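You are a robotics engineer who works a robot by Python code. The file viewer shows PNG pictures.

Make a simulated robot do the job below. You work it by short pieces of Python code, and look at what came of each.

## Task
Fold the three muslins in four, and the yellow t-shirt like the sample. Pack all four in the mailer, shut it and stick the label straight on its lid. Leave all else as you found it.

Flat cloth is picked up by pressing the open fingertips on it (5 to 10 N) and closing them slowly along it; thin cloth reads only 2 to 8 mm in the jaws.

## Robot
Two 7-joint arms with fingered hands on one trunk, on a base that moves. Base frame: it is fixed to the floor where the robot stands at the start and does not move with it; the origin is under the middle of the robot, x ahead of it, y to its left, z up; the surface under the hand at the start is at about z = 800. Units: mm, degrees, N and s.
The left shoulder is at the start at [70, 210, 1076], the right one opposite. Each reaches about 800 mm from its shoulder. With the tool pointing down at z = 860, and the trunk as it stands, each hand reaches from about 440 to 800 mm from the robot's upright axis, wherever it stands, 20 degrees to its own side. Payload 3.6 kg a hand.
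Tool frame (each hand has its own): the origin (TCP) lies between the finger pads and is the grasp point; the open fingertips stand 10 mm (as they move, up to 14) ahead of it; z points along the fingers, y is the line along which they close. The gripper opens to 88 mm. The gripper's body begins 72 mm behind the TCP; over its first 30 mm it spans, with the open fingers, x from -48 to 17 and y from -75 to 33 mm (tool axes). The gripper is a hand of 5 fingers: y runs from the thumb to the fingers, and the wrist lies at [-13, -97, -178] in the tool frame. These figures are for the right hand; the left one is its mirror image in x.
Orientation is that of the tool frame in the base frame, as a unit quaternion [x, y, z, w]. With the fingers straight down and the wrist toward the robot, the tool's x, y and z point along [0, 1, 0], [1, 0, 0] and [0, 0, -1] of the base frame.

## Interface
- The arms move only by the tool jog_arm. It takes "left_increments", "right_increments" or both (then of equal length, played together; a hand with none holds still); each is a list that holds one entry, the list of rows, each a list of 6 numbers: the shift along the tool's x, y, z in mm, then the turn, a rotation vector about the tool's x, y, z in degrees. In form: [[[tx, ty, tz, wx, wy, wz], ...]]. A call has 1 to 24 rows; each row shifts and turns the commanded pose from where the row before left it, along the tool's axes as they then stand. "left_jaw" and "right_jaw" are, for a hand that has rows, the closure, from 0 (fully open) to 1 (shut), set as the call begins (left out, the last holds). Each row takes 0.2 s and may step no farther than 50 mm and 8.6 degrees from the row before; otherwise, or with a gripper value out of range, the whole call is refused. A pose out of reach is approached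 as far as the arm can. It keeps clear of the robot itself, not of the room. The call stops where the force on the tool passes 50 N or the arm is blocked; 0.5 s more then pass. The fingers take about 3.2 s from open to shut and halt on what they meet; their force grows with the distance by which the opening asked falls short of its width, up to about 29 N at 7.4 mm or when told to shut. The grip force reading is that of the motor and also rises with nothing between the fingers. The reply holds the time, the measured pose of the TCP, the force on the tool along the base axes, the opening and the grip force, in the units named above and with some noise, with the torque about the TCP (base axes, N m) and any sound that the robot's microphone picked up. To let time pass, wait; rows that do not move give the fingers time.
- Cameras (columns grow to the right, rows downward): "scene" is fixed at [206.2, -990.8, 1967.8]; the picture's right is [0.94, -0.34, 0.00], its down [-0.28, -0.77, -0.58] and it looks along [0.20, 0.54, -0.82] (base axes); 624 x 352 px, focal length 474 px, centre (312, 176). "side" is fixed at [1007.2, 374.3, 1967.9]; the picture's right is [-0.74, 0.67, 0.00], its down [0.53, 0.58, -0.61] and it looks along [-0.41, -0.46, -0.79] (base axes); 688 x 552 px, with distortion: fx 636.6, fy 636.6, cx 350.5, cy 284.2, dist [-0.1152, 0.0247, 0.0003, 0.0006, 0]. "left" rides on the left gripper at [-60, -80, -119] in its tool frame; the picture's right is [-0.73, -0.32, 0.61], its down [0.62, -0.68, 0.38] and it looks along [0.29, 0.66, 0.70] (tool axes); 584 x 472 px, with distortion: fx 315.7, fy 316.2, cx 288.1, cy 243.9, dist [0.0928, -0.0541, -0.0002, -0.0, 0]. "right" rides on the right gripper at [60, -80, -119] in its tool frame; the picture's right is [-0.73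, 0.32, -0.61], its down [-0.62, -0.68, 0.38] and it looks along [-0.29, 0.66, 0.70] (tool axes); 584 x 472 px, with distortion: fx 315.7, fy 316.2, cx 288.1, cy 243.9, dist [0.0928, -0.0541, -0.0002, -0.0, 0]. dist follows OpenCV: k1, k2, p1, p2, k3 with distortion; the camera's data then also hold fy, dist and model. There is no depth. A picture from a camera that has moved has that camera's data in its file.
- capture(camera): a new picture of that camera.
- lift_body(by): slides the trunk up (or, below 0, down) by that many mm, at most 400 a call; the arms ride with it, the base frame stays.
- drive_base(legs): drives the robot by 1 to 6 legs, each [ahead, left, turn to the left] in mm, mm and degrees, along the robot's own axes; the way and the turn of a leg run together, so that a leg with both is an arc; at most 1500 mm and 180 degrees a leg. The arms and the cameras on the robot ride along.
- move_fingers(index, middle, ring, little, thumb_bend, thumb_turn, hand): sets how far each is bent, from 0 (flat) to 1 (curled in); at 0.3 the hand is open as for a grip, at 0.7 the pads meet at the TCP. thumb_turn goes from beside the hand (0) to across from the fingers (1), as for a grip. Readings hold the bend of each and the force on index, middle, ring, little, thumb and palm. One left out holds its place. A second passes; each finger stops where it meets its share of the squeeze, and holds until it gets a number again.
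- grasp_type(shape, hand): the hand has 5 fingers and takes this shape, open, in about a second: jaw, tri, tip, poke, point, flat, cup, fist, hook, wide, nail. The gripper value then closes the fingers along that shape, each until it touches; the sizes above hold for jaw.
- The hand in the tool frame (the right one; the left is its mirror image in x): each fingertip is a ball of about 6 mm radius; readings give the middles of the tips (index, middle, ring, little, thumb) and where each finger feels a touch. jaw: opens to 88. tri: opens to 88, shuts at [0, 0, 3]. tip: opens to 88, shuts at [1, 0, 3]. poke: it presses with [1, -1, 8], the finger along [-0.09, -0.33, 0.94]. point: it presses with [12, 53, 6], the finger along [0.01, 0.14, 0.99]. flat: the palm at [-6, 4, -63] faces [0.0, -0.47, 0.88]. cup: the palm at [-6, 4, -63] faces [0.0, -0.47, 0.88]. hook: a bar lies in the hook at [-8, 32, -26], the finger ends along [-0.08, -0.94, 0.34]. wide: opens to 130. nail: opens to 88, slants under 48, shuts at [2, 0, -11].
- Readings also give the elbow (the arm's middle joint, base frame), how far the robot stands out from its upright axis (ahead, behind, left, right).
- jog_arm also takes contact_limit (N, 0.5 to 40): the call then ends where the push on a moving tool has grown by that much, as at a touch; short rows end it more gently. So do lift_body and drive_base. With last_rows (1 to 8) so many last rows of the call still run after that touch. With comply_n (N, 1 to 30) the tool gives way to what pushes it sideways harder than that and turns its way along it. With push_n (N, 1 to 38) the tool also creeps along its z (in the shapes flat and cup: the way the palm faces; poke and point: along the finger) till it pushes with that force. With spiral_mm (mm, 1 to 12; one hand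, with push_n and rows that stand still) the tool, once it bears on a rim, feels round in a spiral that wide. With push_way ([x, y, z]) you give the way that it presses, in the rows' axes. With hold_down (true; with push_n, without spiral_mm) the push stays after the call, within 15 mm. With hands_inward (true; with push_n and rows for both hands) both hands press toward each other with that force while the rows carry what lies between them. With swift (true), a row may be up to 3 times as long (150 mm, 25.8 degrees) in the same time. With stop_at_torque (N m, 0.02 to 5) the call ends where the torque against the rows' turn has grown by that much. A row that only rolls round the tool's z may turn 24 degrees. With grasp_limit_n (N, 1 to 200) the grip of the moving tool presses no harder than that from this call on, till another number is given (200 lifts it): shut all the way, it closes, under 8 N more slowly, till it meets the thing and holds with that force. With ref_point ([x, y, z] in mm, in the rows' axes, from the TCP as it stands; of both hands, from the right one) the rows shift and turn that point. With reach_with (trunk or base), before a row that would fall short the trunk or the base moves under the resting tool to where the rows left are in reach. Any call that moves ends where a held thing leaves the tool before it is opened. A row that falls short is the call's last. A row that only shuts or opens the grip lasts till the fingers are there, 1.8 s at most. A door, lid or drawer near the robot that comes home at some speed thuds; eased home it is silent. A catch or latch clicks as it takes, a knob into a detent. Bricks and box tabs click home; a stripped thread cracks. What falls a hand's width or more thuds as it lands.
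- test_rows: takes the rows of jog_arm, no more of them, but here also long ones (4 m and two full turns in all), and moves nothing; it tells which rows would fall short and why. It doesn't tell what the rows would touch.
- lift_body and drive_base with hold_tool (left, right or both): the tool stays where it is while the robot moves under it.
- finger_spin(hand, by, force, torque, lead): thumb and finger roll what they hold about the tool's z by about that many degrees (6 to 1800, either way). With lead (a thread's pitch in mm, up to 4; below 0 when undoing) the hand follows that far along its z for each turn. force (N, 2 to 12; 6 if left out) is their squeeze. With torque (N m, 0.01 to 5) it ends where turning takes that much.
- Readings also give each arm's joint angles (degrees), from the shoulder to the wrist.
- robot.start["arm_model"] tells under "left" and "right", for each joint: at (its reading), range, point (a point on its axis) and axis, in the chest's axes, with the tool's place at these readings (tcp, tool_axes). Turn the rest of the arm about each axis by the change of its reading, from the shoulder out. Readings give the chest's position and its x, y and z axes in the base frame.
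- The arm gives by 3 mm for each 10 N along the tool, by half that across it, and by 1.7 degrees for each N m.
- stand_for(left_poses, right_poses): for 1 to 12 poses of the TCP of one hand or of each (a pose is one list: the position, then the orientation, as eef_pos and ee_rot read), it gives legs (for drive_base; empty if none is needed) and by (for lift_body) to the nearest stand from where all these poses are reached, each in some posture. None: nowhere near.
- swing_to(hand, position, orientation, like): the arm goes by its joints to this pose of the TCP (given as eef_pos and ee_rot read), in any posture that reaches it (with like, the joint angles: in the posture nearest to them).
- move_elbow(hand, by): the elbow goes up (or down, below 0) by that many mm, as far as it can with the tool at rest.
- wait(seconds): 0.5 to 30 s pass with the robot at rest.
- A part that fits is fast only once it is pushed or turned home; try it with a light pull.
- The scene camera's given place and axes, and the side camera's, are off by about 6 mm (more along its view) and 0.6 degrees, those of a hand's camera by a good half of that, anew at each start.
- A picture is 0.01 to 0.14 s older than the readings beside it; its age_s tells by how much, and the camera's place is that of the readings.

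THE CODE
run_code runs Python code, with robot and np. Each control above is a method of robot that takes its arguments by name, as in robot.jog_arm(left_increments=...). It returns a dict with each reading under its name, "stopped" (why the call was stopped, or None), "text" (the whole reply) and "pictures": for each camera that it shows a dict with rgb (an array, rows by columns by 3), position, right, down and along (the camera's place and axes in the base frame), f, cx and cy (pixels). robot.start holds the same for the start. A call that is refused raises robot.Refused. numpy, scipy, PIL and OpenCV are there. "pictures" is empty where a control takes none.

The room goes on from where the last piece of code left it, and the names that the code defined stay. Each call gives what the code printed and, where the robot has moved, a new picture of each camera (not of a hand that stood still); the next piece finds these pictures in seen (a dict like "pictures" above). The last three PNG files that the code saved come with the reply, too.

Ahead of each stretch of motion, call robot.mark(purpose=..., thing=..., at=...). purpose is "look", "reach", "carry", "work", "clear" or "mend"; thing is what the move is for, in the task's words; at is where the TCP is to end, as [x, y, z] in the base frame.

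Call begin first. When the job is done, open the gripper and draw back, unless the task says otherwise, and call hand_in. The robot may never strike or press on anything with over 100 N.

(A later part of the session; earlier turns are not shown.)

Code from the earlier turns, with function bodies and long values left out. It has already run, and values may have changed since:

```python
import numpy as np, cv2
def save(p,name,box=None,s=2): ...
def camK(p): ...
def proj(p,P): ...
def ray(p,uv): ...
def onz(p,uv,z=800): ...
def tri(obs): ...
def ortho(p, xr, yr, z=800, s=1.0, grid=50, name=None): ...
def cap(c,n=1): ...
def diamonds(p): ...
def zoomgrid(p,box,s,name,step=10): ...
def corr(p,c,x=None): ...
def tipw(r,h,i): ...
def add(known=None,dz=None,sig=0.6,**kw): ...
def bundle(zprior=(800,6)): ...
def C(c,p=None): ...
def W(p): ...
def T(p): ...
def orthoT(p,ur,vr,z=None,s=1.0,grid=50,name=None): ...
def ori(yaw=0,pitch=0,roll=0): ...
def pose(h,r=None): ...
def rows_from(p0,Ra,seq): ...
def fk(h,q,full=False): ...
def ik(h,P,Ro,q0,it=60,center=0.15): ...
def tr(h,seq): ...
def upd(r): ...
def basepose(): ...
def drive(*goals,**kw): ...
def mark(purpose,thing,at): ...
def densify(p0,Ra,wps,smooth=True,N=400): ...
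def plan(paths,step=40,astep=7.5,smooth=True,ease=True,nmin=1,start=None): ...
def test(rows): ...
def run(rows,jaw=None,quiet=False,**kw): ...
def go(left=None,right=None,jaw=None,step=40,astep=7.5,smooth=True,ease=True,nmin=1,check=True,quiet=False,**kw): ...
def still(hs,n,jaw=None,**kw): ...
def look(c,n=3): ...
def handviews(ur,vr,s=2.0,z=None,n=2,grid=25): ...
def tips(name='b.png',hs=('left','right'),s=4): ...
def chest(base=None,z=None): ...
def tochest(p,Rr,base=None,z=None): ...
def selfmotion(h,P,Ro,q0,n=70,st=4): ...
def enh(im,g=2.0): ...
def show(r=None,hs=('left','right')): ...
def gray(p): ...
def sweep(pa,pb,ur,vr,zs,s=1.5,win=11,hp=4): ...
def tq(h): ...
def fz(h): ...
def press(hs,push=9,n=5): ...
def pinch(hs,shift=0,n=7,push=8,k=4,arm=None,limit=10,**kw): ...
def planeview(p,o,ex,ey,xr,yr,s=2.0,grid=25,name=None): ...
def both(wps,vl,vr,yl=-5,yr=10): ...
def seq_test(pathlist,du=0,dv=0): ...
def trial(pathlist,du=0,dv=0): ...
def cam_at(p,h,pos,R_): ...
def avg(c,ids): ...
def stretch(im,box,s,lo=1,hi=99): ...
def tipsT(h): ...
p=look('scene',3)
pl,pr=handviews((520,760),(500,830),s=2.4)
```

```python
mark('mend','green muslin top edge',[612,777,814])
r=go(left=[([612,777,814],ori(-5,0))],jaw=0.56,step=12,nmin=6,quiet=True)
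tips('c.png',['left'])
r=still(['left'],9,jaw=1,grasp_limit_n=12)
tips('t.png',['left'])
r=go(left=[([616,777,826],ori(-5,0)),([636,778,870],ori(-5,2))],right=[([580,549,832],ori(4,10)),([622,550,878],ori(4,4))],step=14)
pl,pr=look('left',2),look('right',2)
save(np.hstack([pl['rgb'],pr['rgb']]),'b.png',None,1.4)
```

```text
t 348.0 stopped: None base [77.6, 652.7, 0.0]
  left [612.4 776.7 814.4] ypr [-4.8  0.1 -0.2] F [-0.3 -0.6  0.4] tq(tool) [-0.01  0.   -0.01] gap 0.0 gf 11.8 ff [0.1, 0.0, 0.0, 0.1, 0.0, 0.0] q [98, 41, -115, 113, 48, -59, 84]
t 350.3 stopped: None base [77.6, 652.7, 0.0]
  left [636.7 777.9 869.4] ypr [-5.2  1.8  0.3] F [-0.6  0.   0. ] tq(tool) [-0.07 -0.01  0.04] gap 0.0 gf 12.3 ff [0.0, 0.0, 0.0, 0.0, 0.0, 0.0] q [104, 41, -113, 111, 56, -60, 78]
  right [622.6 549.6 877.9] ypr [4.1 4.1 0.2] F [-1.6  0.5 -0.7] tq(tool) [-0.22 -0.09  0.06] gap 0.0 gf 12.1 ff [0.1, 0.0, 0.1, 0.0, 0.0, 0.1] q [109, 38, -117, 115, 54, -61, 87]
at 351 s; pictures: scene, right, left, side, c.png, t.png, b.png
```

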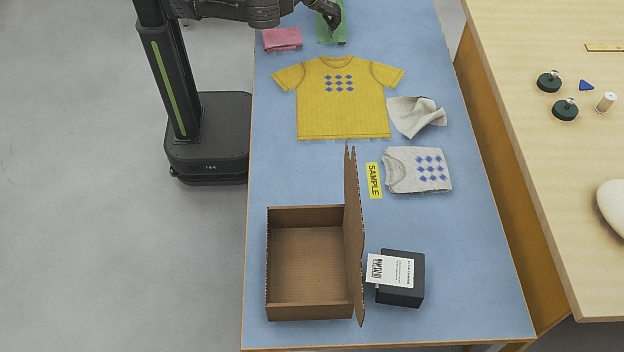

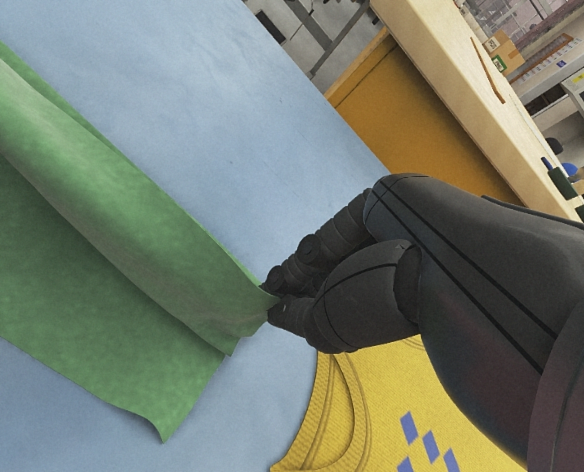

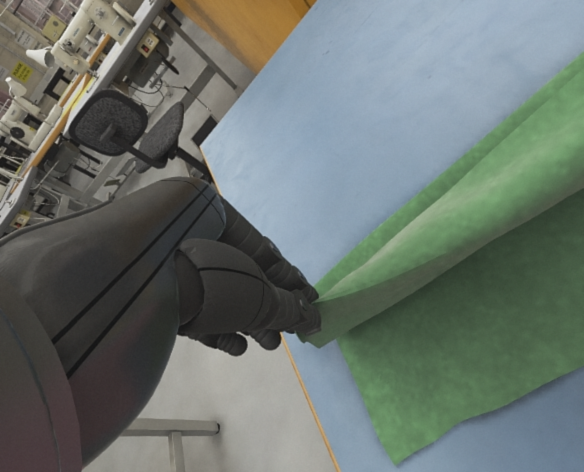

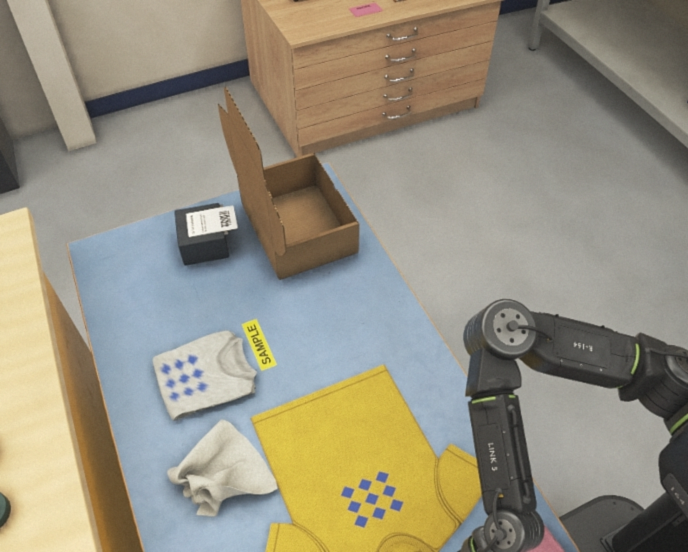

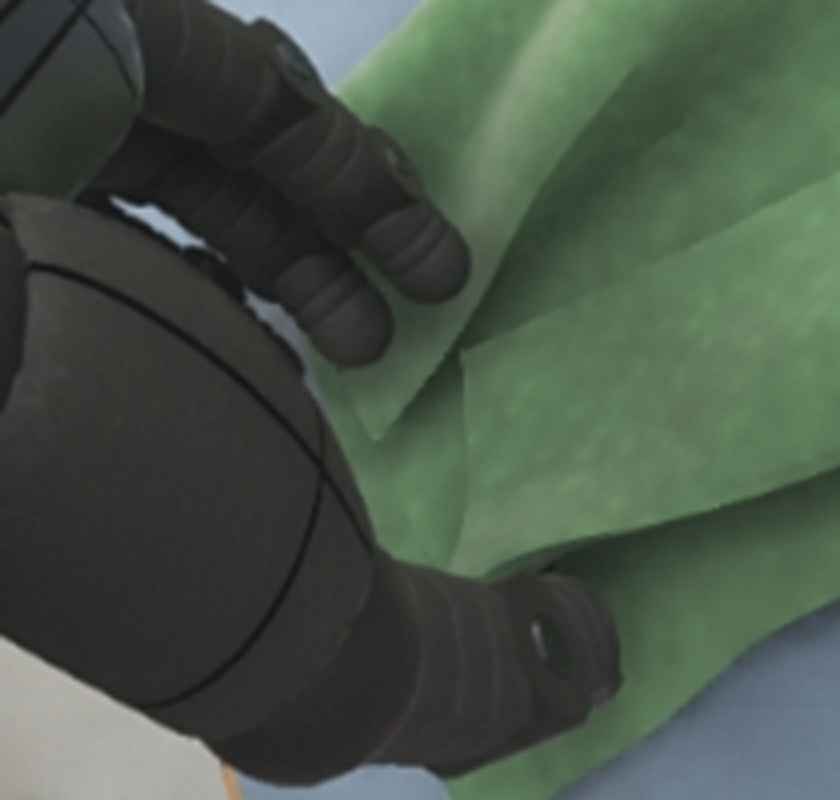

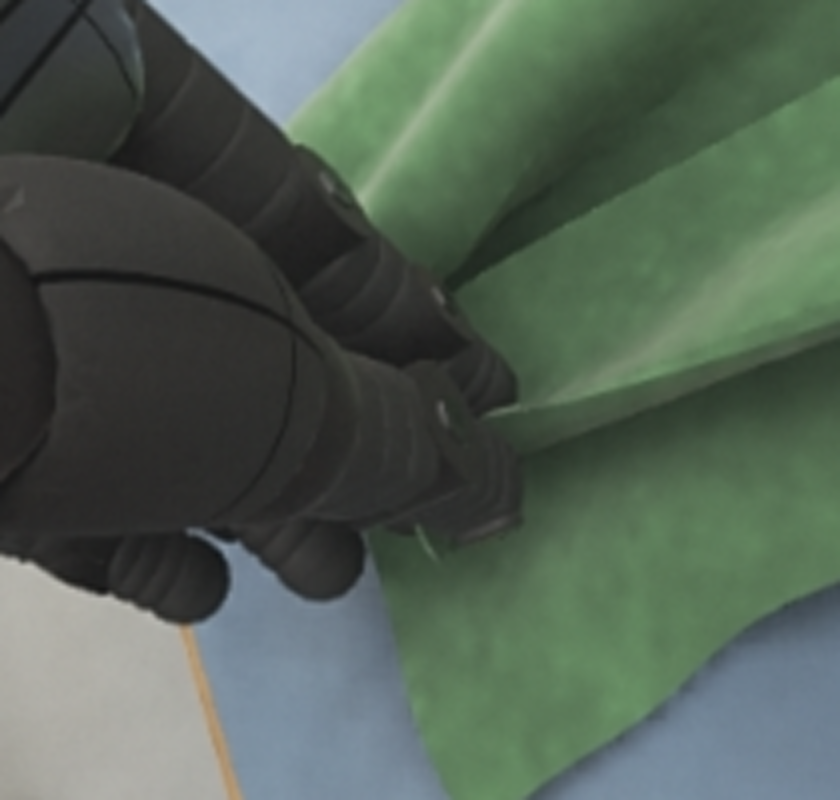

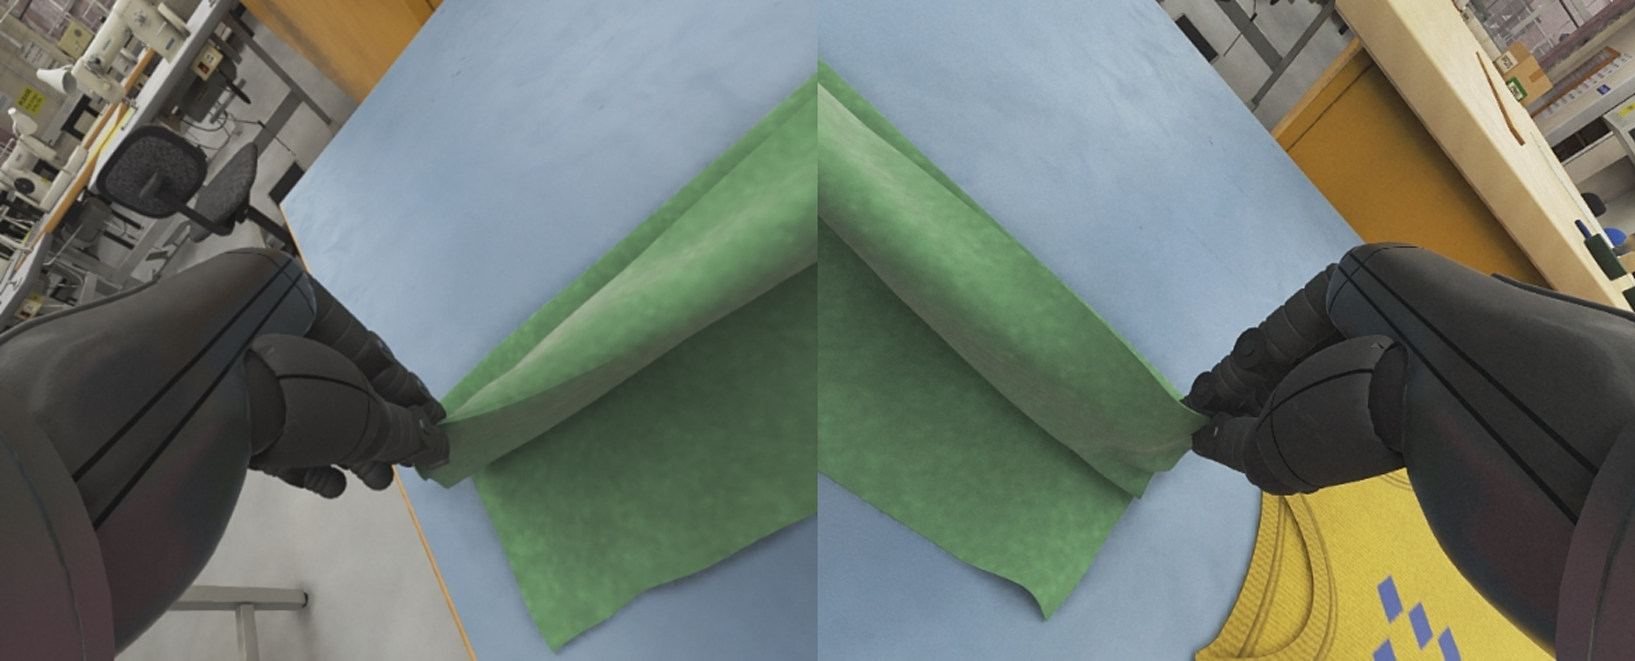

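```python
L=[([690,780,918],ori(-5,8)),([760,781,876],ori(-5,16)),([822,781,834],ori(-5,24)),([812,781,822],ori(-5,24))]
Rg=[([690,548,935],ori(4,8)),([770,548,884],ori(4,16)),([842,548,832],ori(4,24)),([836,548,822],ori(4,24))]
rows=plan({'left':L,'right':Rg},step=20)
if test(rows):
    mark('mend','green muslin',[812,781,822])
    r=run(rows)
    p=look('scene',4);orthoT(p,(520,880),(500,800),s=2.5,grid=25,name='c.png')
    pl,pr=look('left',2),look('right',2)
    save(np.hstack([pl['rgb'],pr['rgb']]),'b.png',None,1.4)
```

```text
t 355.2 stopped: None base [77.6, 652.7, 0.0]
  left [811.5 781.3 822.6] ypr [-4.9 24.2 -0.2] F [ 0.1 -1.3  1.1] tq(tool) [ 0.09  0.14 -0.07] gap 0.0 gf 11.8 ff [0.0, 0.0, 0.1, 0.0, 0.0, 0.0] q [87, 28, -109, 73, 25, -37, 86]
  right [836.1 547.7 820.4] ypr [ 4.1 23.7 -0.6] F [-0.4  0.8  1.2] tq(tool) [ 0.15 -0.05  0.05] gap 0.0 gf 11.9 ff [0.0, 0.1, 0.1, 0.0, 0.0, 0.0] q [88, 19, -114, 62, 31, -34, 86]
at 356 s; pictures: scene, right, left, side, c.png, b.png
```

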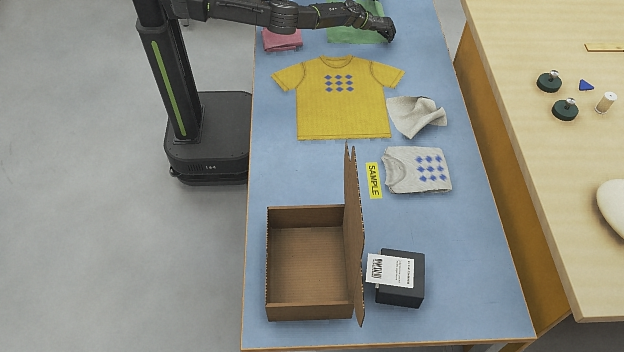

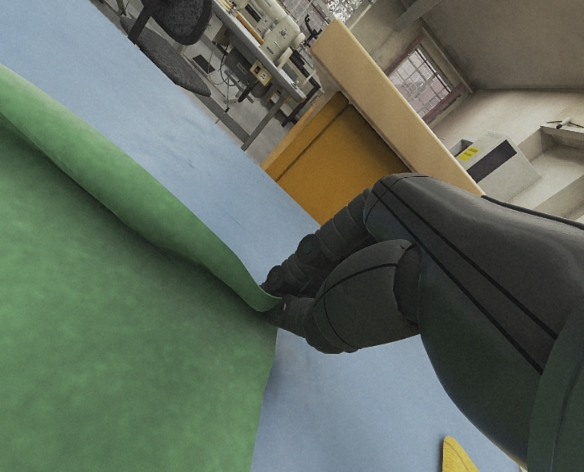

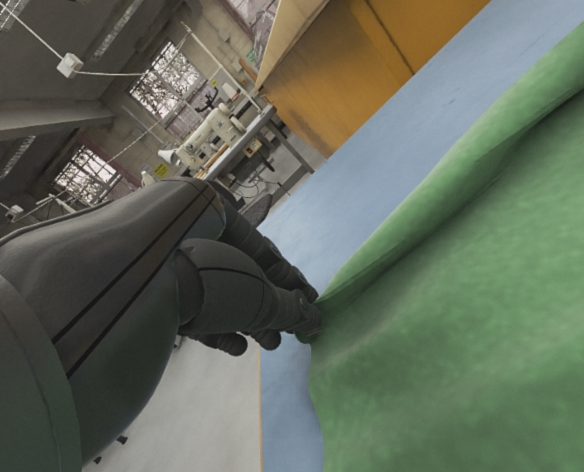

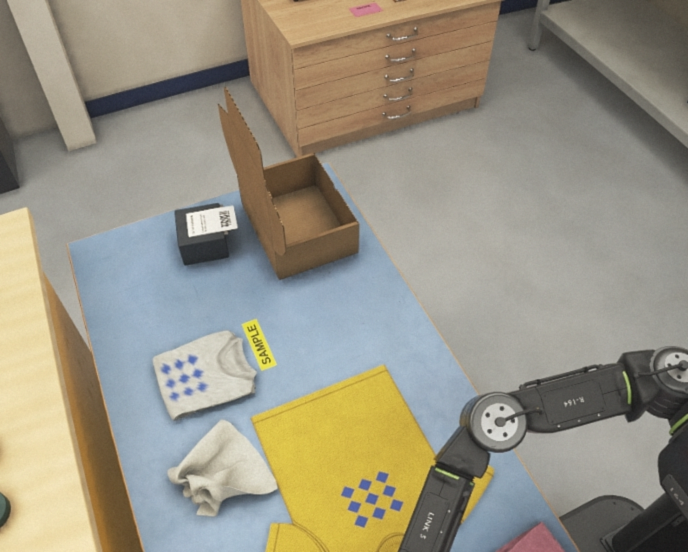

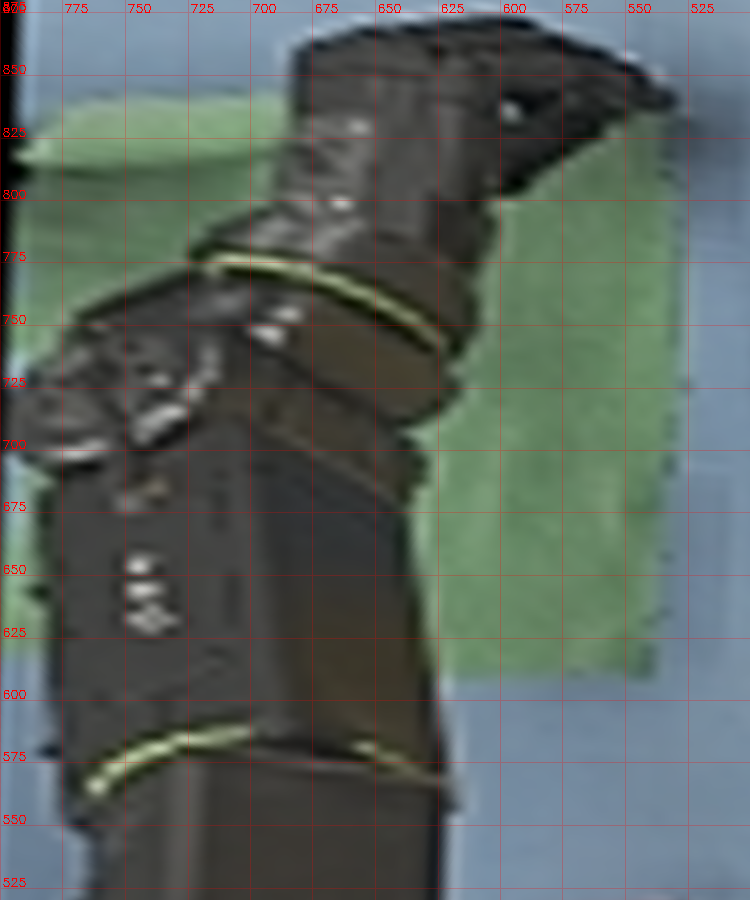

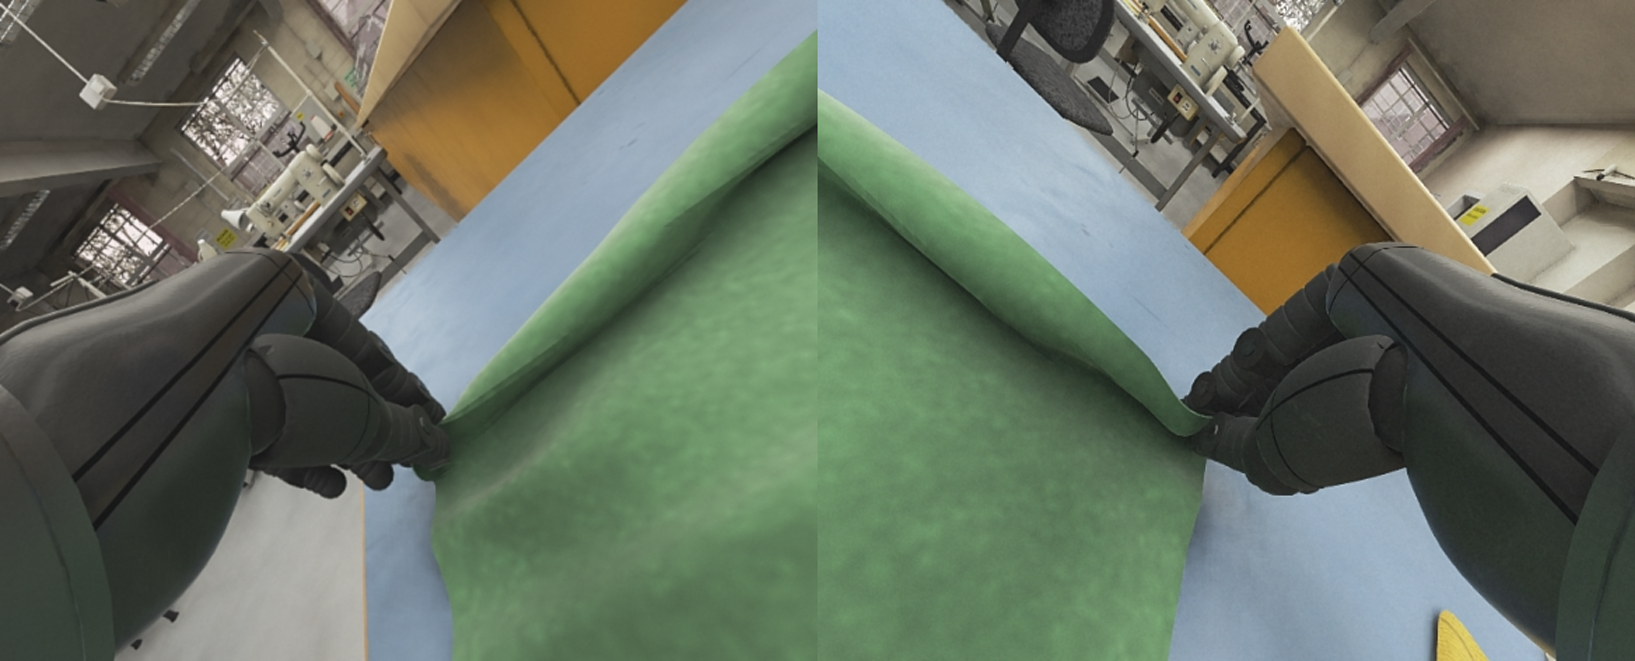

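```python
mark('reach','green muslin midline',[752,781,845])
r=still(['left','right'],4,jaw=0.53,quiet=True)
r=go(left=[([806,781,848],ori(-5,20)),([780,781,862],ori(-5,10)),([752,781,850],ori(-3,0))],right=[([828,548,848],ori(4,20)),([790,548,862],ori(3,10)),([745,549,850],ori(2,0))],step=24)
p=look('scene',4);orthoT(p,(580,900),(500,800),s=2.5,grid=25,name='c.png')
pl,pr=handviews((640,900),(500,830),s=2.4)
save(np.hstack([pl['rgb'],pr['rgb']]),'b.png',None,1.4)
```

```text
t 360.7 stopped: None base [77.6, 652.7, 0.0]
  left [752.3 780.4 850. ] ypr [-3.   0.1 -0.2] F [0.  0.6 0.5] tq(tool) [ 0.04 -0.06  0.06] gap 41.3 gf 0.0 ff [0.0, 0.0, 0.1, 0.1, 0.0, 0.1] q [98, 27, -112, 76, 70, -50, 59]
  right [744.8 548.2 848.4] ypr [1.8 0.1 0.2] F [-0.4  0.4 -0.6] tq(tool) [-0.09 -0.05 -0.  ] gap 41.6 gf 0.1 ff [0.0, 0.0, 0.1, 0.0, 0.1, 0.0] q [101, 24, -117, 77, 70, -49, 65]
at 361 s; pictures: scene, right, left, side, c.png, a.png, b.png
```

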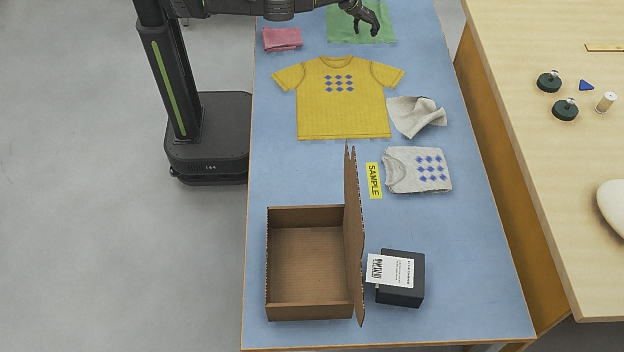

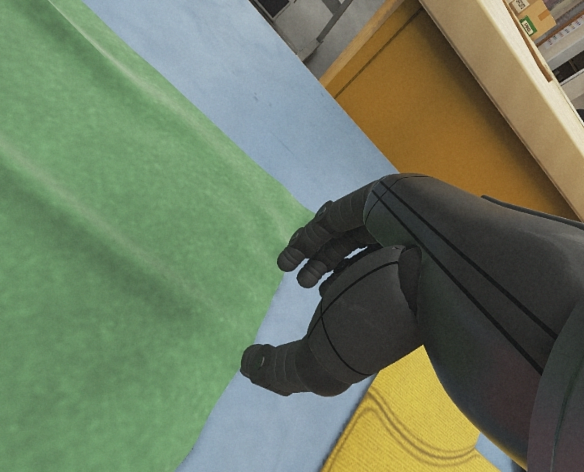

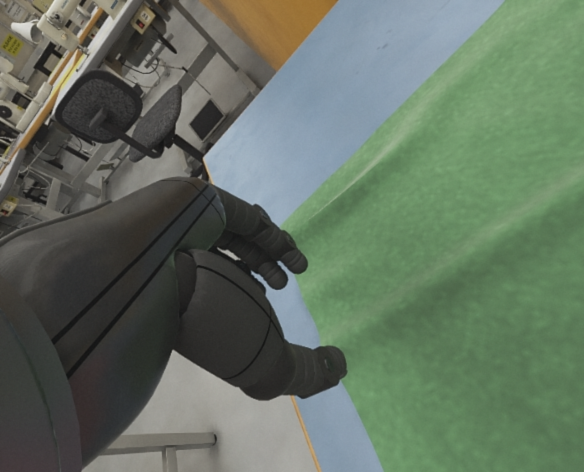

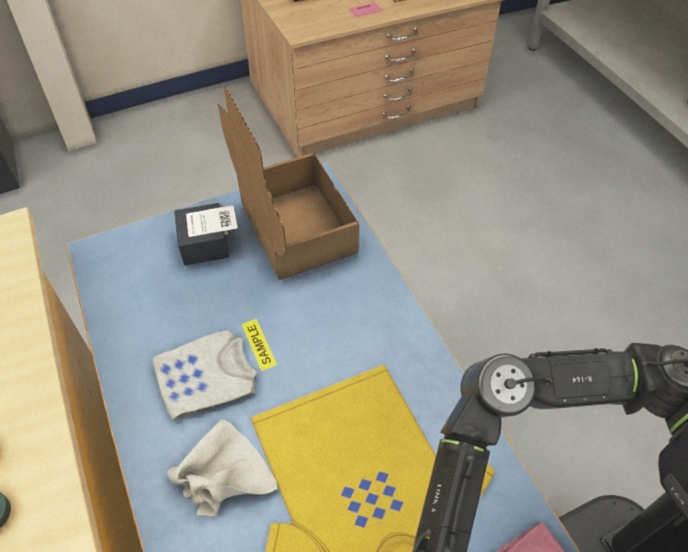

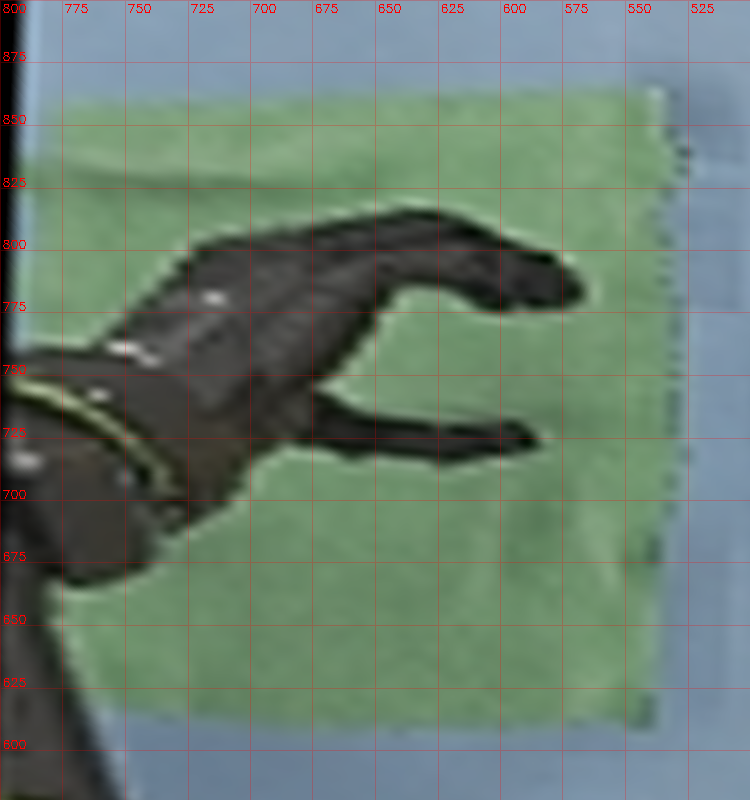

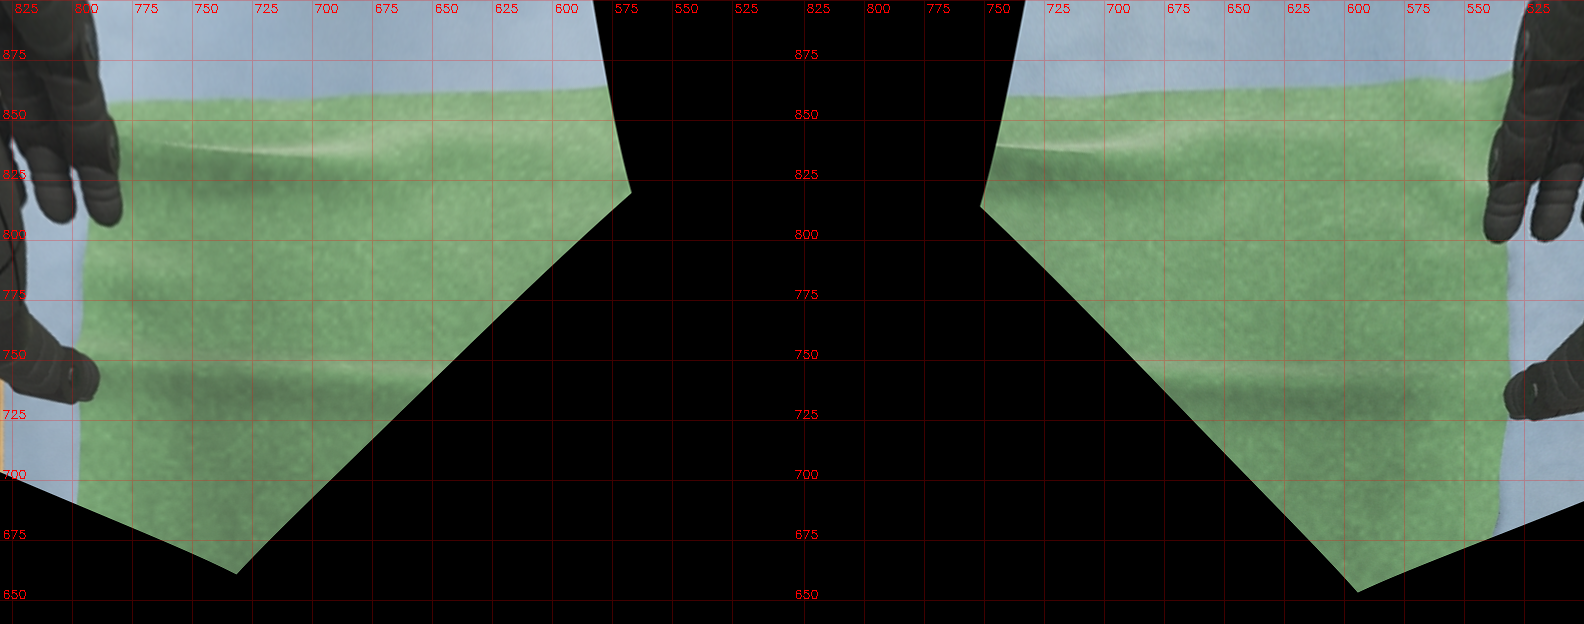

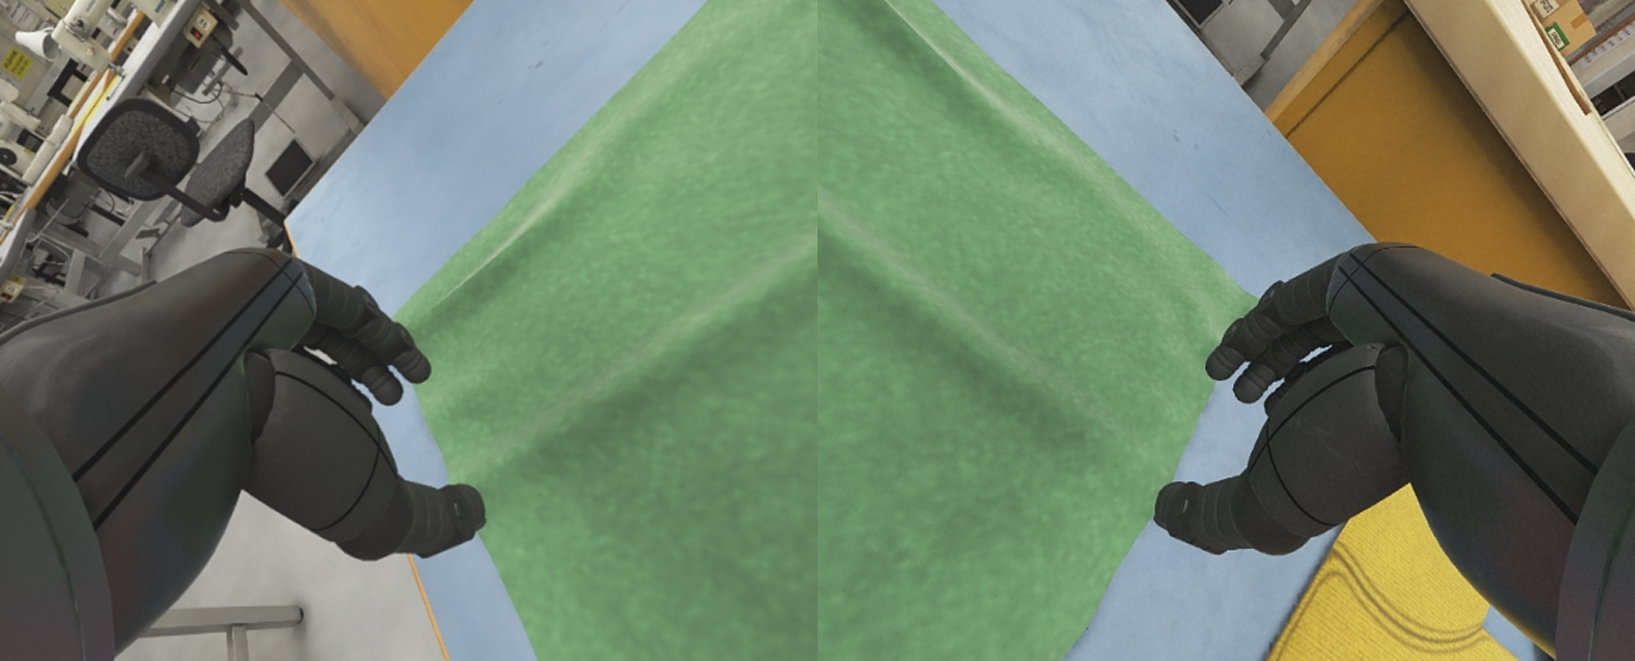

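```python
r=go(left=[([746,780,816],ori(-1,0))],right=[([741,550,816],ori(1,0))],step=14,quiet=True)
a=press(['left','right'],push=10)
r=pinch(['left','right'],shift=0,push=10,n=10,limit=12,arm=a)
tips('t.png')
mark('work','green muslin first fold',[640,780,950])
r=go(left=[([744,780,826],ori(-1,0)),([720,781,890],ori(-3,4)),([640,782,952],ori(-5,6))],right=[([740,550,826],ori(1,0)),([718,549,890],ori(3,4)),([640,548,952],ori(5,6))],step=20)
p=look('scene',4);save(p,'s.png',(290,0,380,60),12)
pl,pr=look('left',2),look('right',2)
save(np.hstack([pl['rgb'],pr['rgb']]),'b.png',None,1.4)
```

```text
t 363.6 stopped: None base [77.6, 652.7, 0.0]
  left [745.9 779.5 810. ] ypr [-0.8  0.4  0.1] F [ 0.7  0.4 13.9] tq(tool) [0.04 0.01 0.03] gap 41.6 gf 0.1 ff [0.0, 0.0, 0.0, 0.0, 0.1, 0.0] q [94, 26, -113, 75, 63, -48, 65]
  right [740.2 550.6 810.8] ypr [1.4 0.2 0.1] F [-0.3  0.1 11.2] tq(tool) [-0.2  -0.08  0.06] gap 41.6 gf 0.1 ff [0.0, 0.0, 0.0, 0.0, 0.1, 0.0] q [97, 23, -118, 76, 65, -47, 69]
left push 13.7 arm toward fingers -3.9 half span 26.8
right push 11.4 arm toward fingers -0.4 half span 26.8
t 366.3 stopped: None base [77.6, 652.8, 0.0]
  left [745.6 780.  810.9] ypr [-0.8  0.1  0.2] F [-1.7  1.4  9.9] tq(tool) [ 0.02 -0.03  0.05] gap 0.0 gf 11.9 ff [0.1, 0.0, 0.1, 0.0, 0.0, 0.0] q [94, 26, -113, 75, 64, -49, 65]
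  right [739.9 550.7 811.3] ypr [1.4 0.1 0.2] F [-1.4 -0.1  9.4] tq(tool) [-0.06 -0.04  0.02] gap 0.0 gf 12.1 ff [0.1, 0.0, 0.0, 0.0, 0.1, 0.1] q [97, 23, -118, 76, 66, -47, 69]
t 369.6 stopped: None base [77.6, 652.7, 0.0]
  left [641.4 781.6 948. ] ypr [-5.1  5.9  0.1] F [-0.6 -3.5  0. ] tq(tool) [-0.04  0.04 -0.01] gap 0.0 gf 12.0 ff [0.1, 0.1, 0.1, 0.0, 0.1, 0.1] q [112, 43, -109, 112, 62, -64, 73]
  right [641.1 549.  947.4] ypr [ 4.8  5.9 -0.2] F [-0.5  3.9 -0.2] tq(tool) [-0.07 -0.06  0.09] gap 0.0 gf 12.2 ff [0.0, 0.0, 0.0, 0.1, 0.0, 0.0] q [116, 38, -114, 111, 63, -61, 79]
at 371 s; pictures: scene, right, left, side, t.png, s.png, b.png
```

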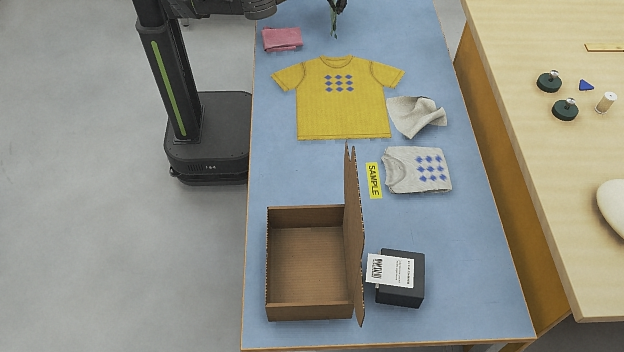

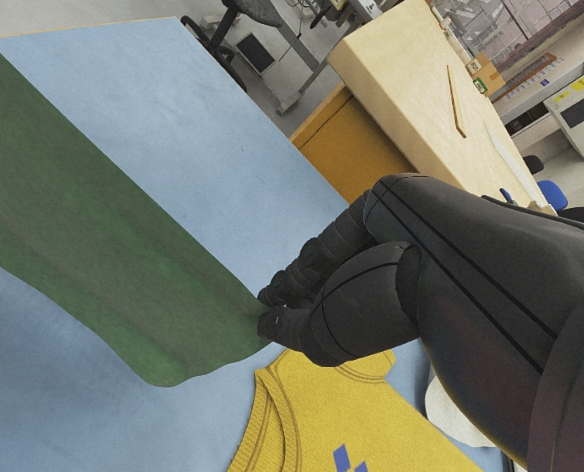

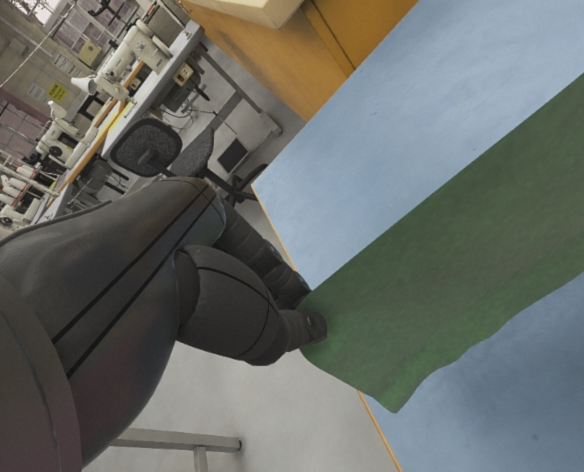

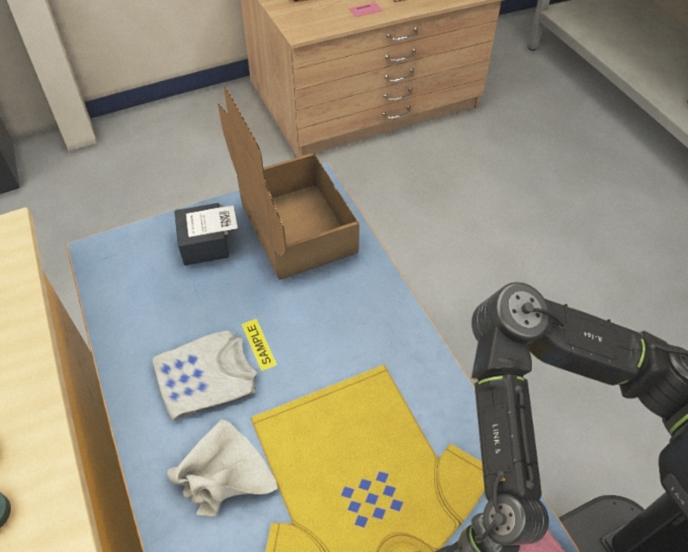

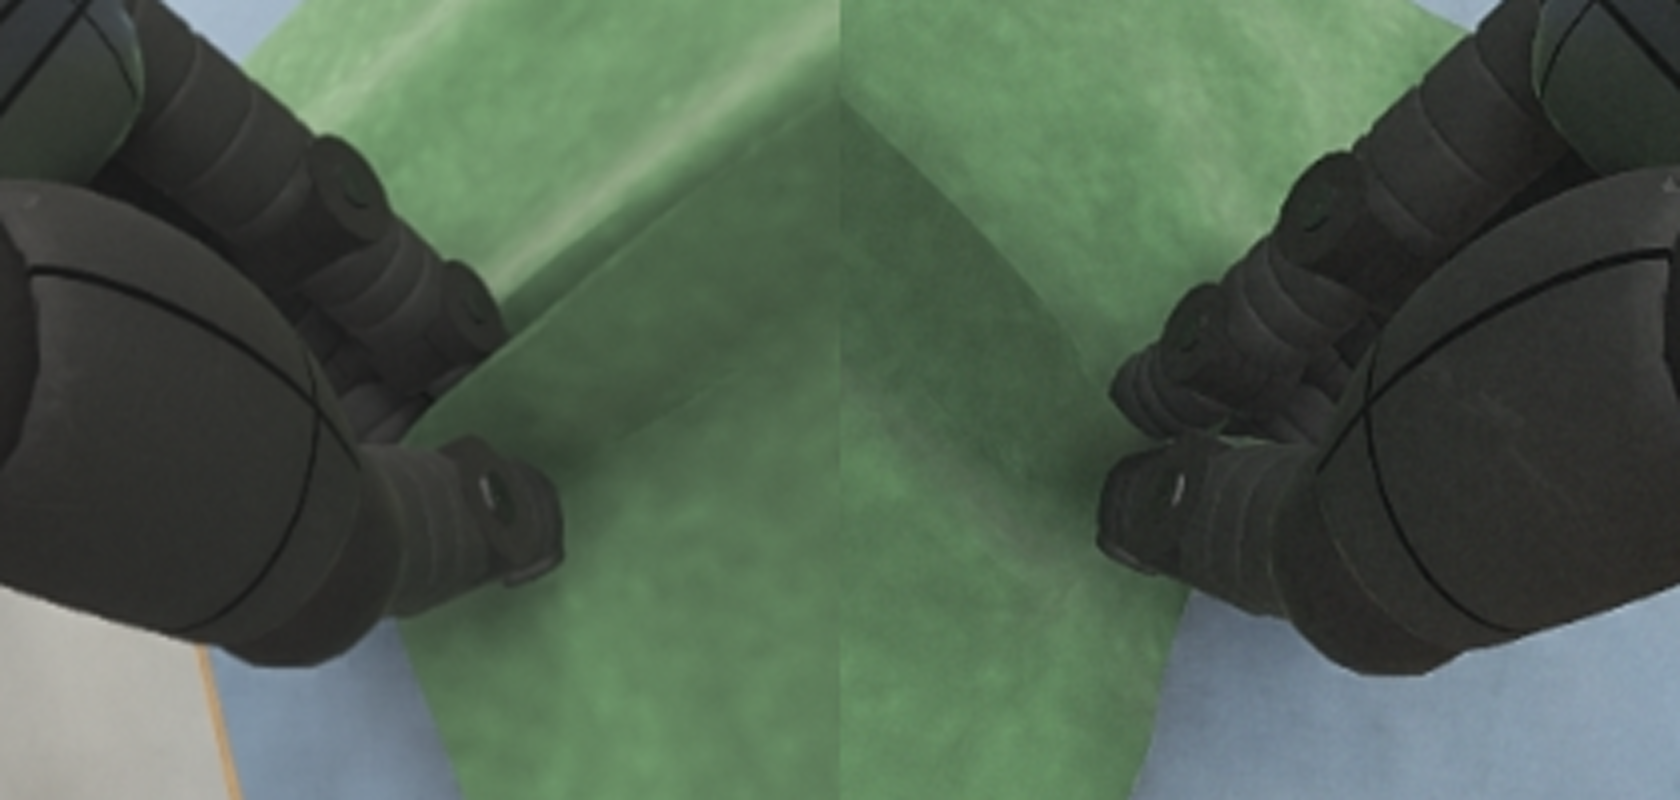

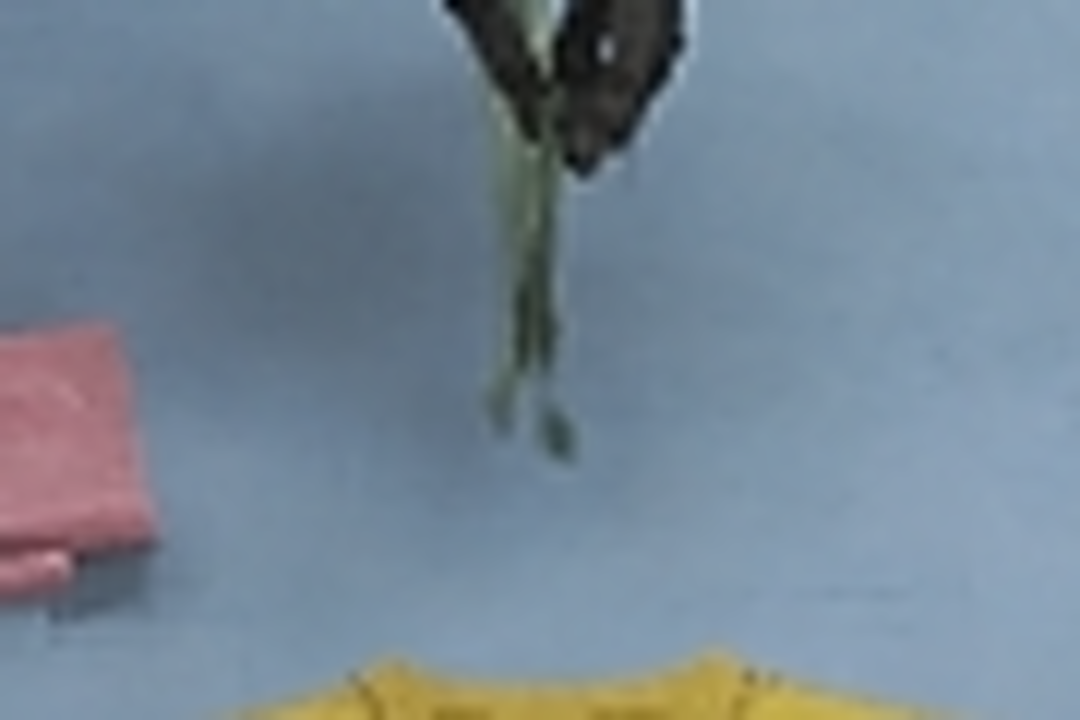

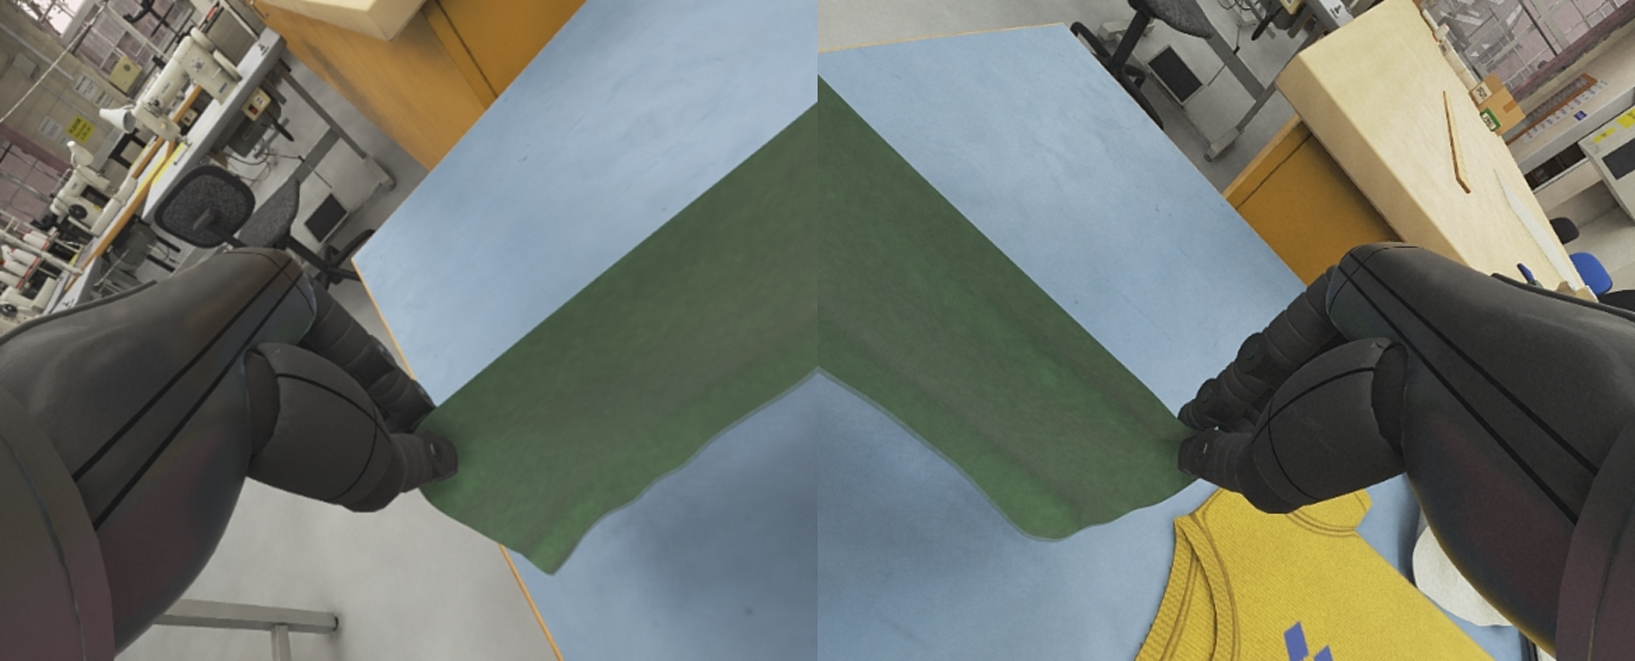

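```python
r=run(plan(both([(545,950,6)],781,550,-5,5),step=16),quiet=True)
rows=plan(both([(590,934,5),(630,908,2),(668,872,-3),(696,838,-8),(706,821,-10)],781,550,-5,5),step=42,ease=False)
print(len(rows['left']))
if test(rows):
    r=run(rows)
    p=look('scene',4);save(p,'s.png',(290,0,380,60),12)
    pl,pr=handviews((540,760),(500,830),s=2.4)
    save(np.hstack([pl['rgb'],pr['rgb']]),'b.png',None,1.4)
```

```text
6
t 374.6 stopped: None base [77.6, 652.7, 0.0]
  left [706.2 780.9 821.5] ypr [ -5.2 -10.   -0.5] F [-0.9 -0.1 -0.5] tq(tool) [-0.12 -0.05  0.04] gap 0.0 gf 11.7 ff [0.0, 0.1, 0.0, 0.0, 0.1, 0.0] q [98, 29, -114, 80, 79, -53, 53]
  right [705.4 551.1 821.2] ypr [  5.4 -10.1   0.3] F [-2.   0.9 -1. ] tq(tool) [-0.28 -0.07  0.05] gap 0.0 gf 12.1 ff [0.0, 0.1, 0.0, 0.0, 0.1, 0.1] q [100, 25, -116, 79, 80, -52, 56]
at 375 s; pictures: scene, right, left, side, s.png, a.png, b.png
```

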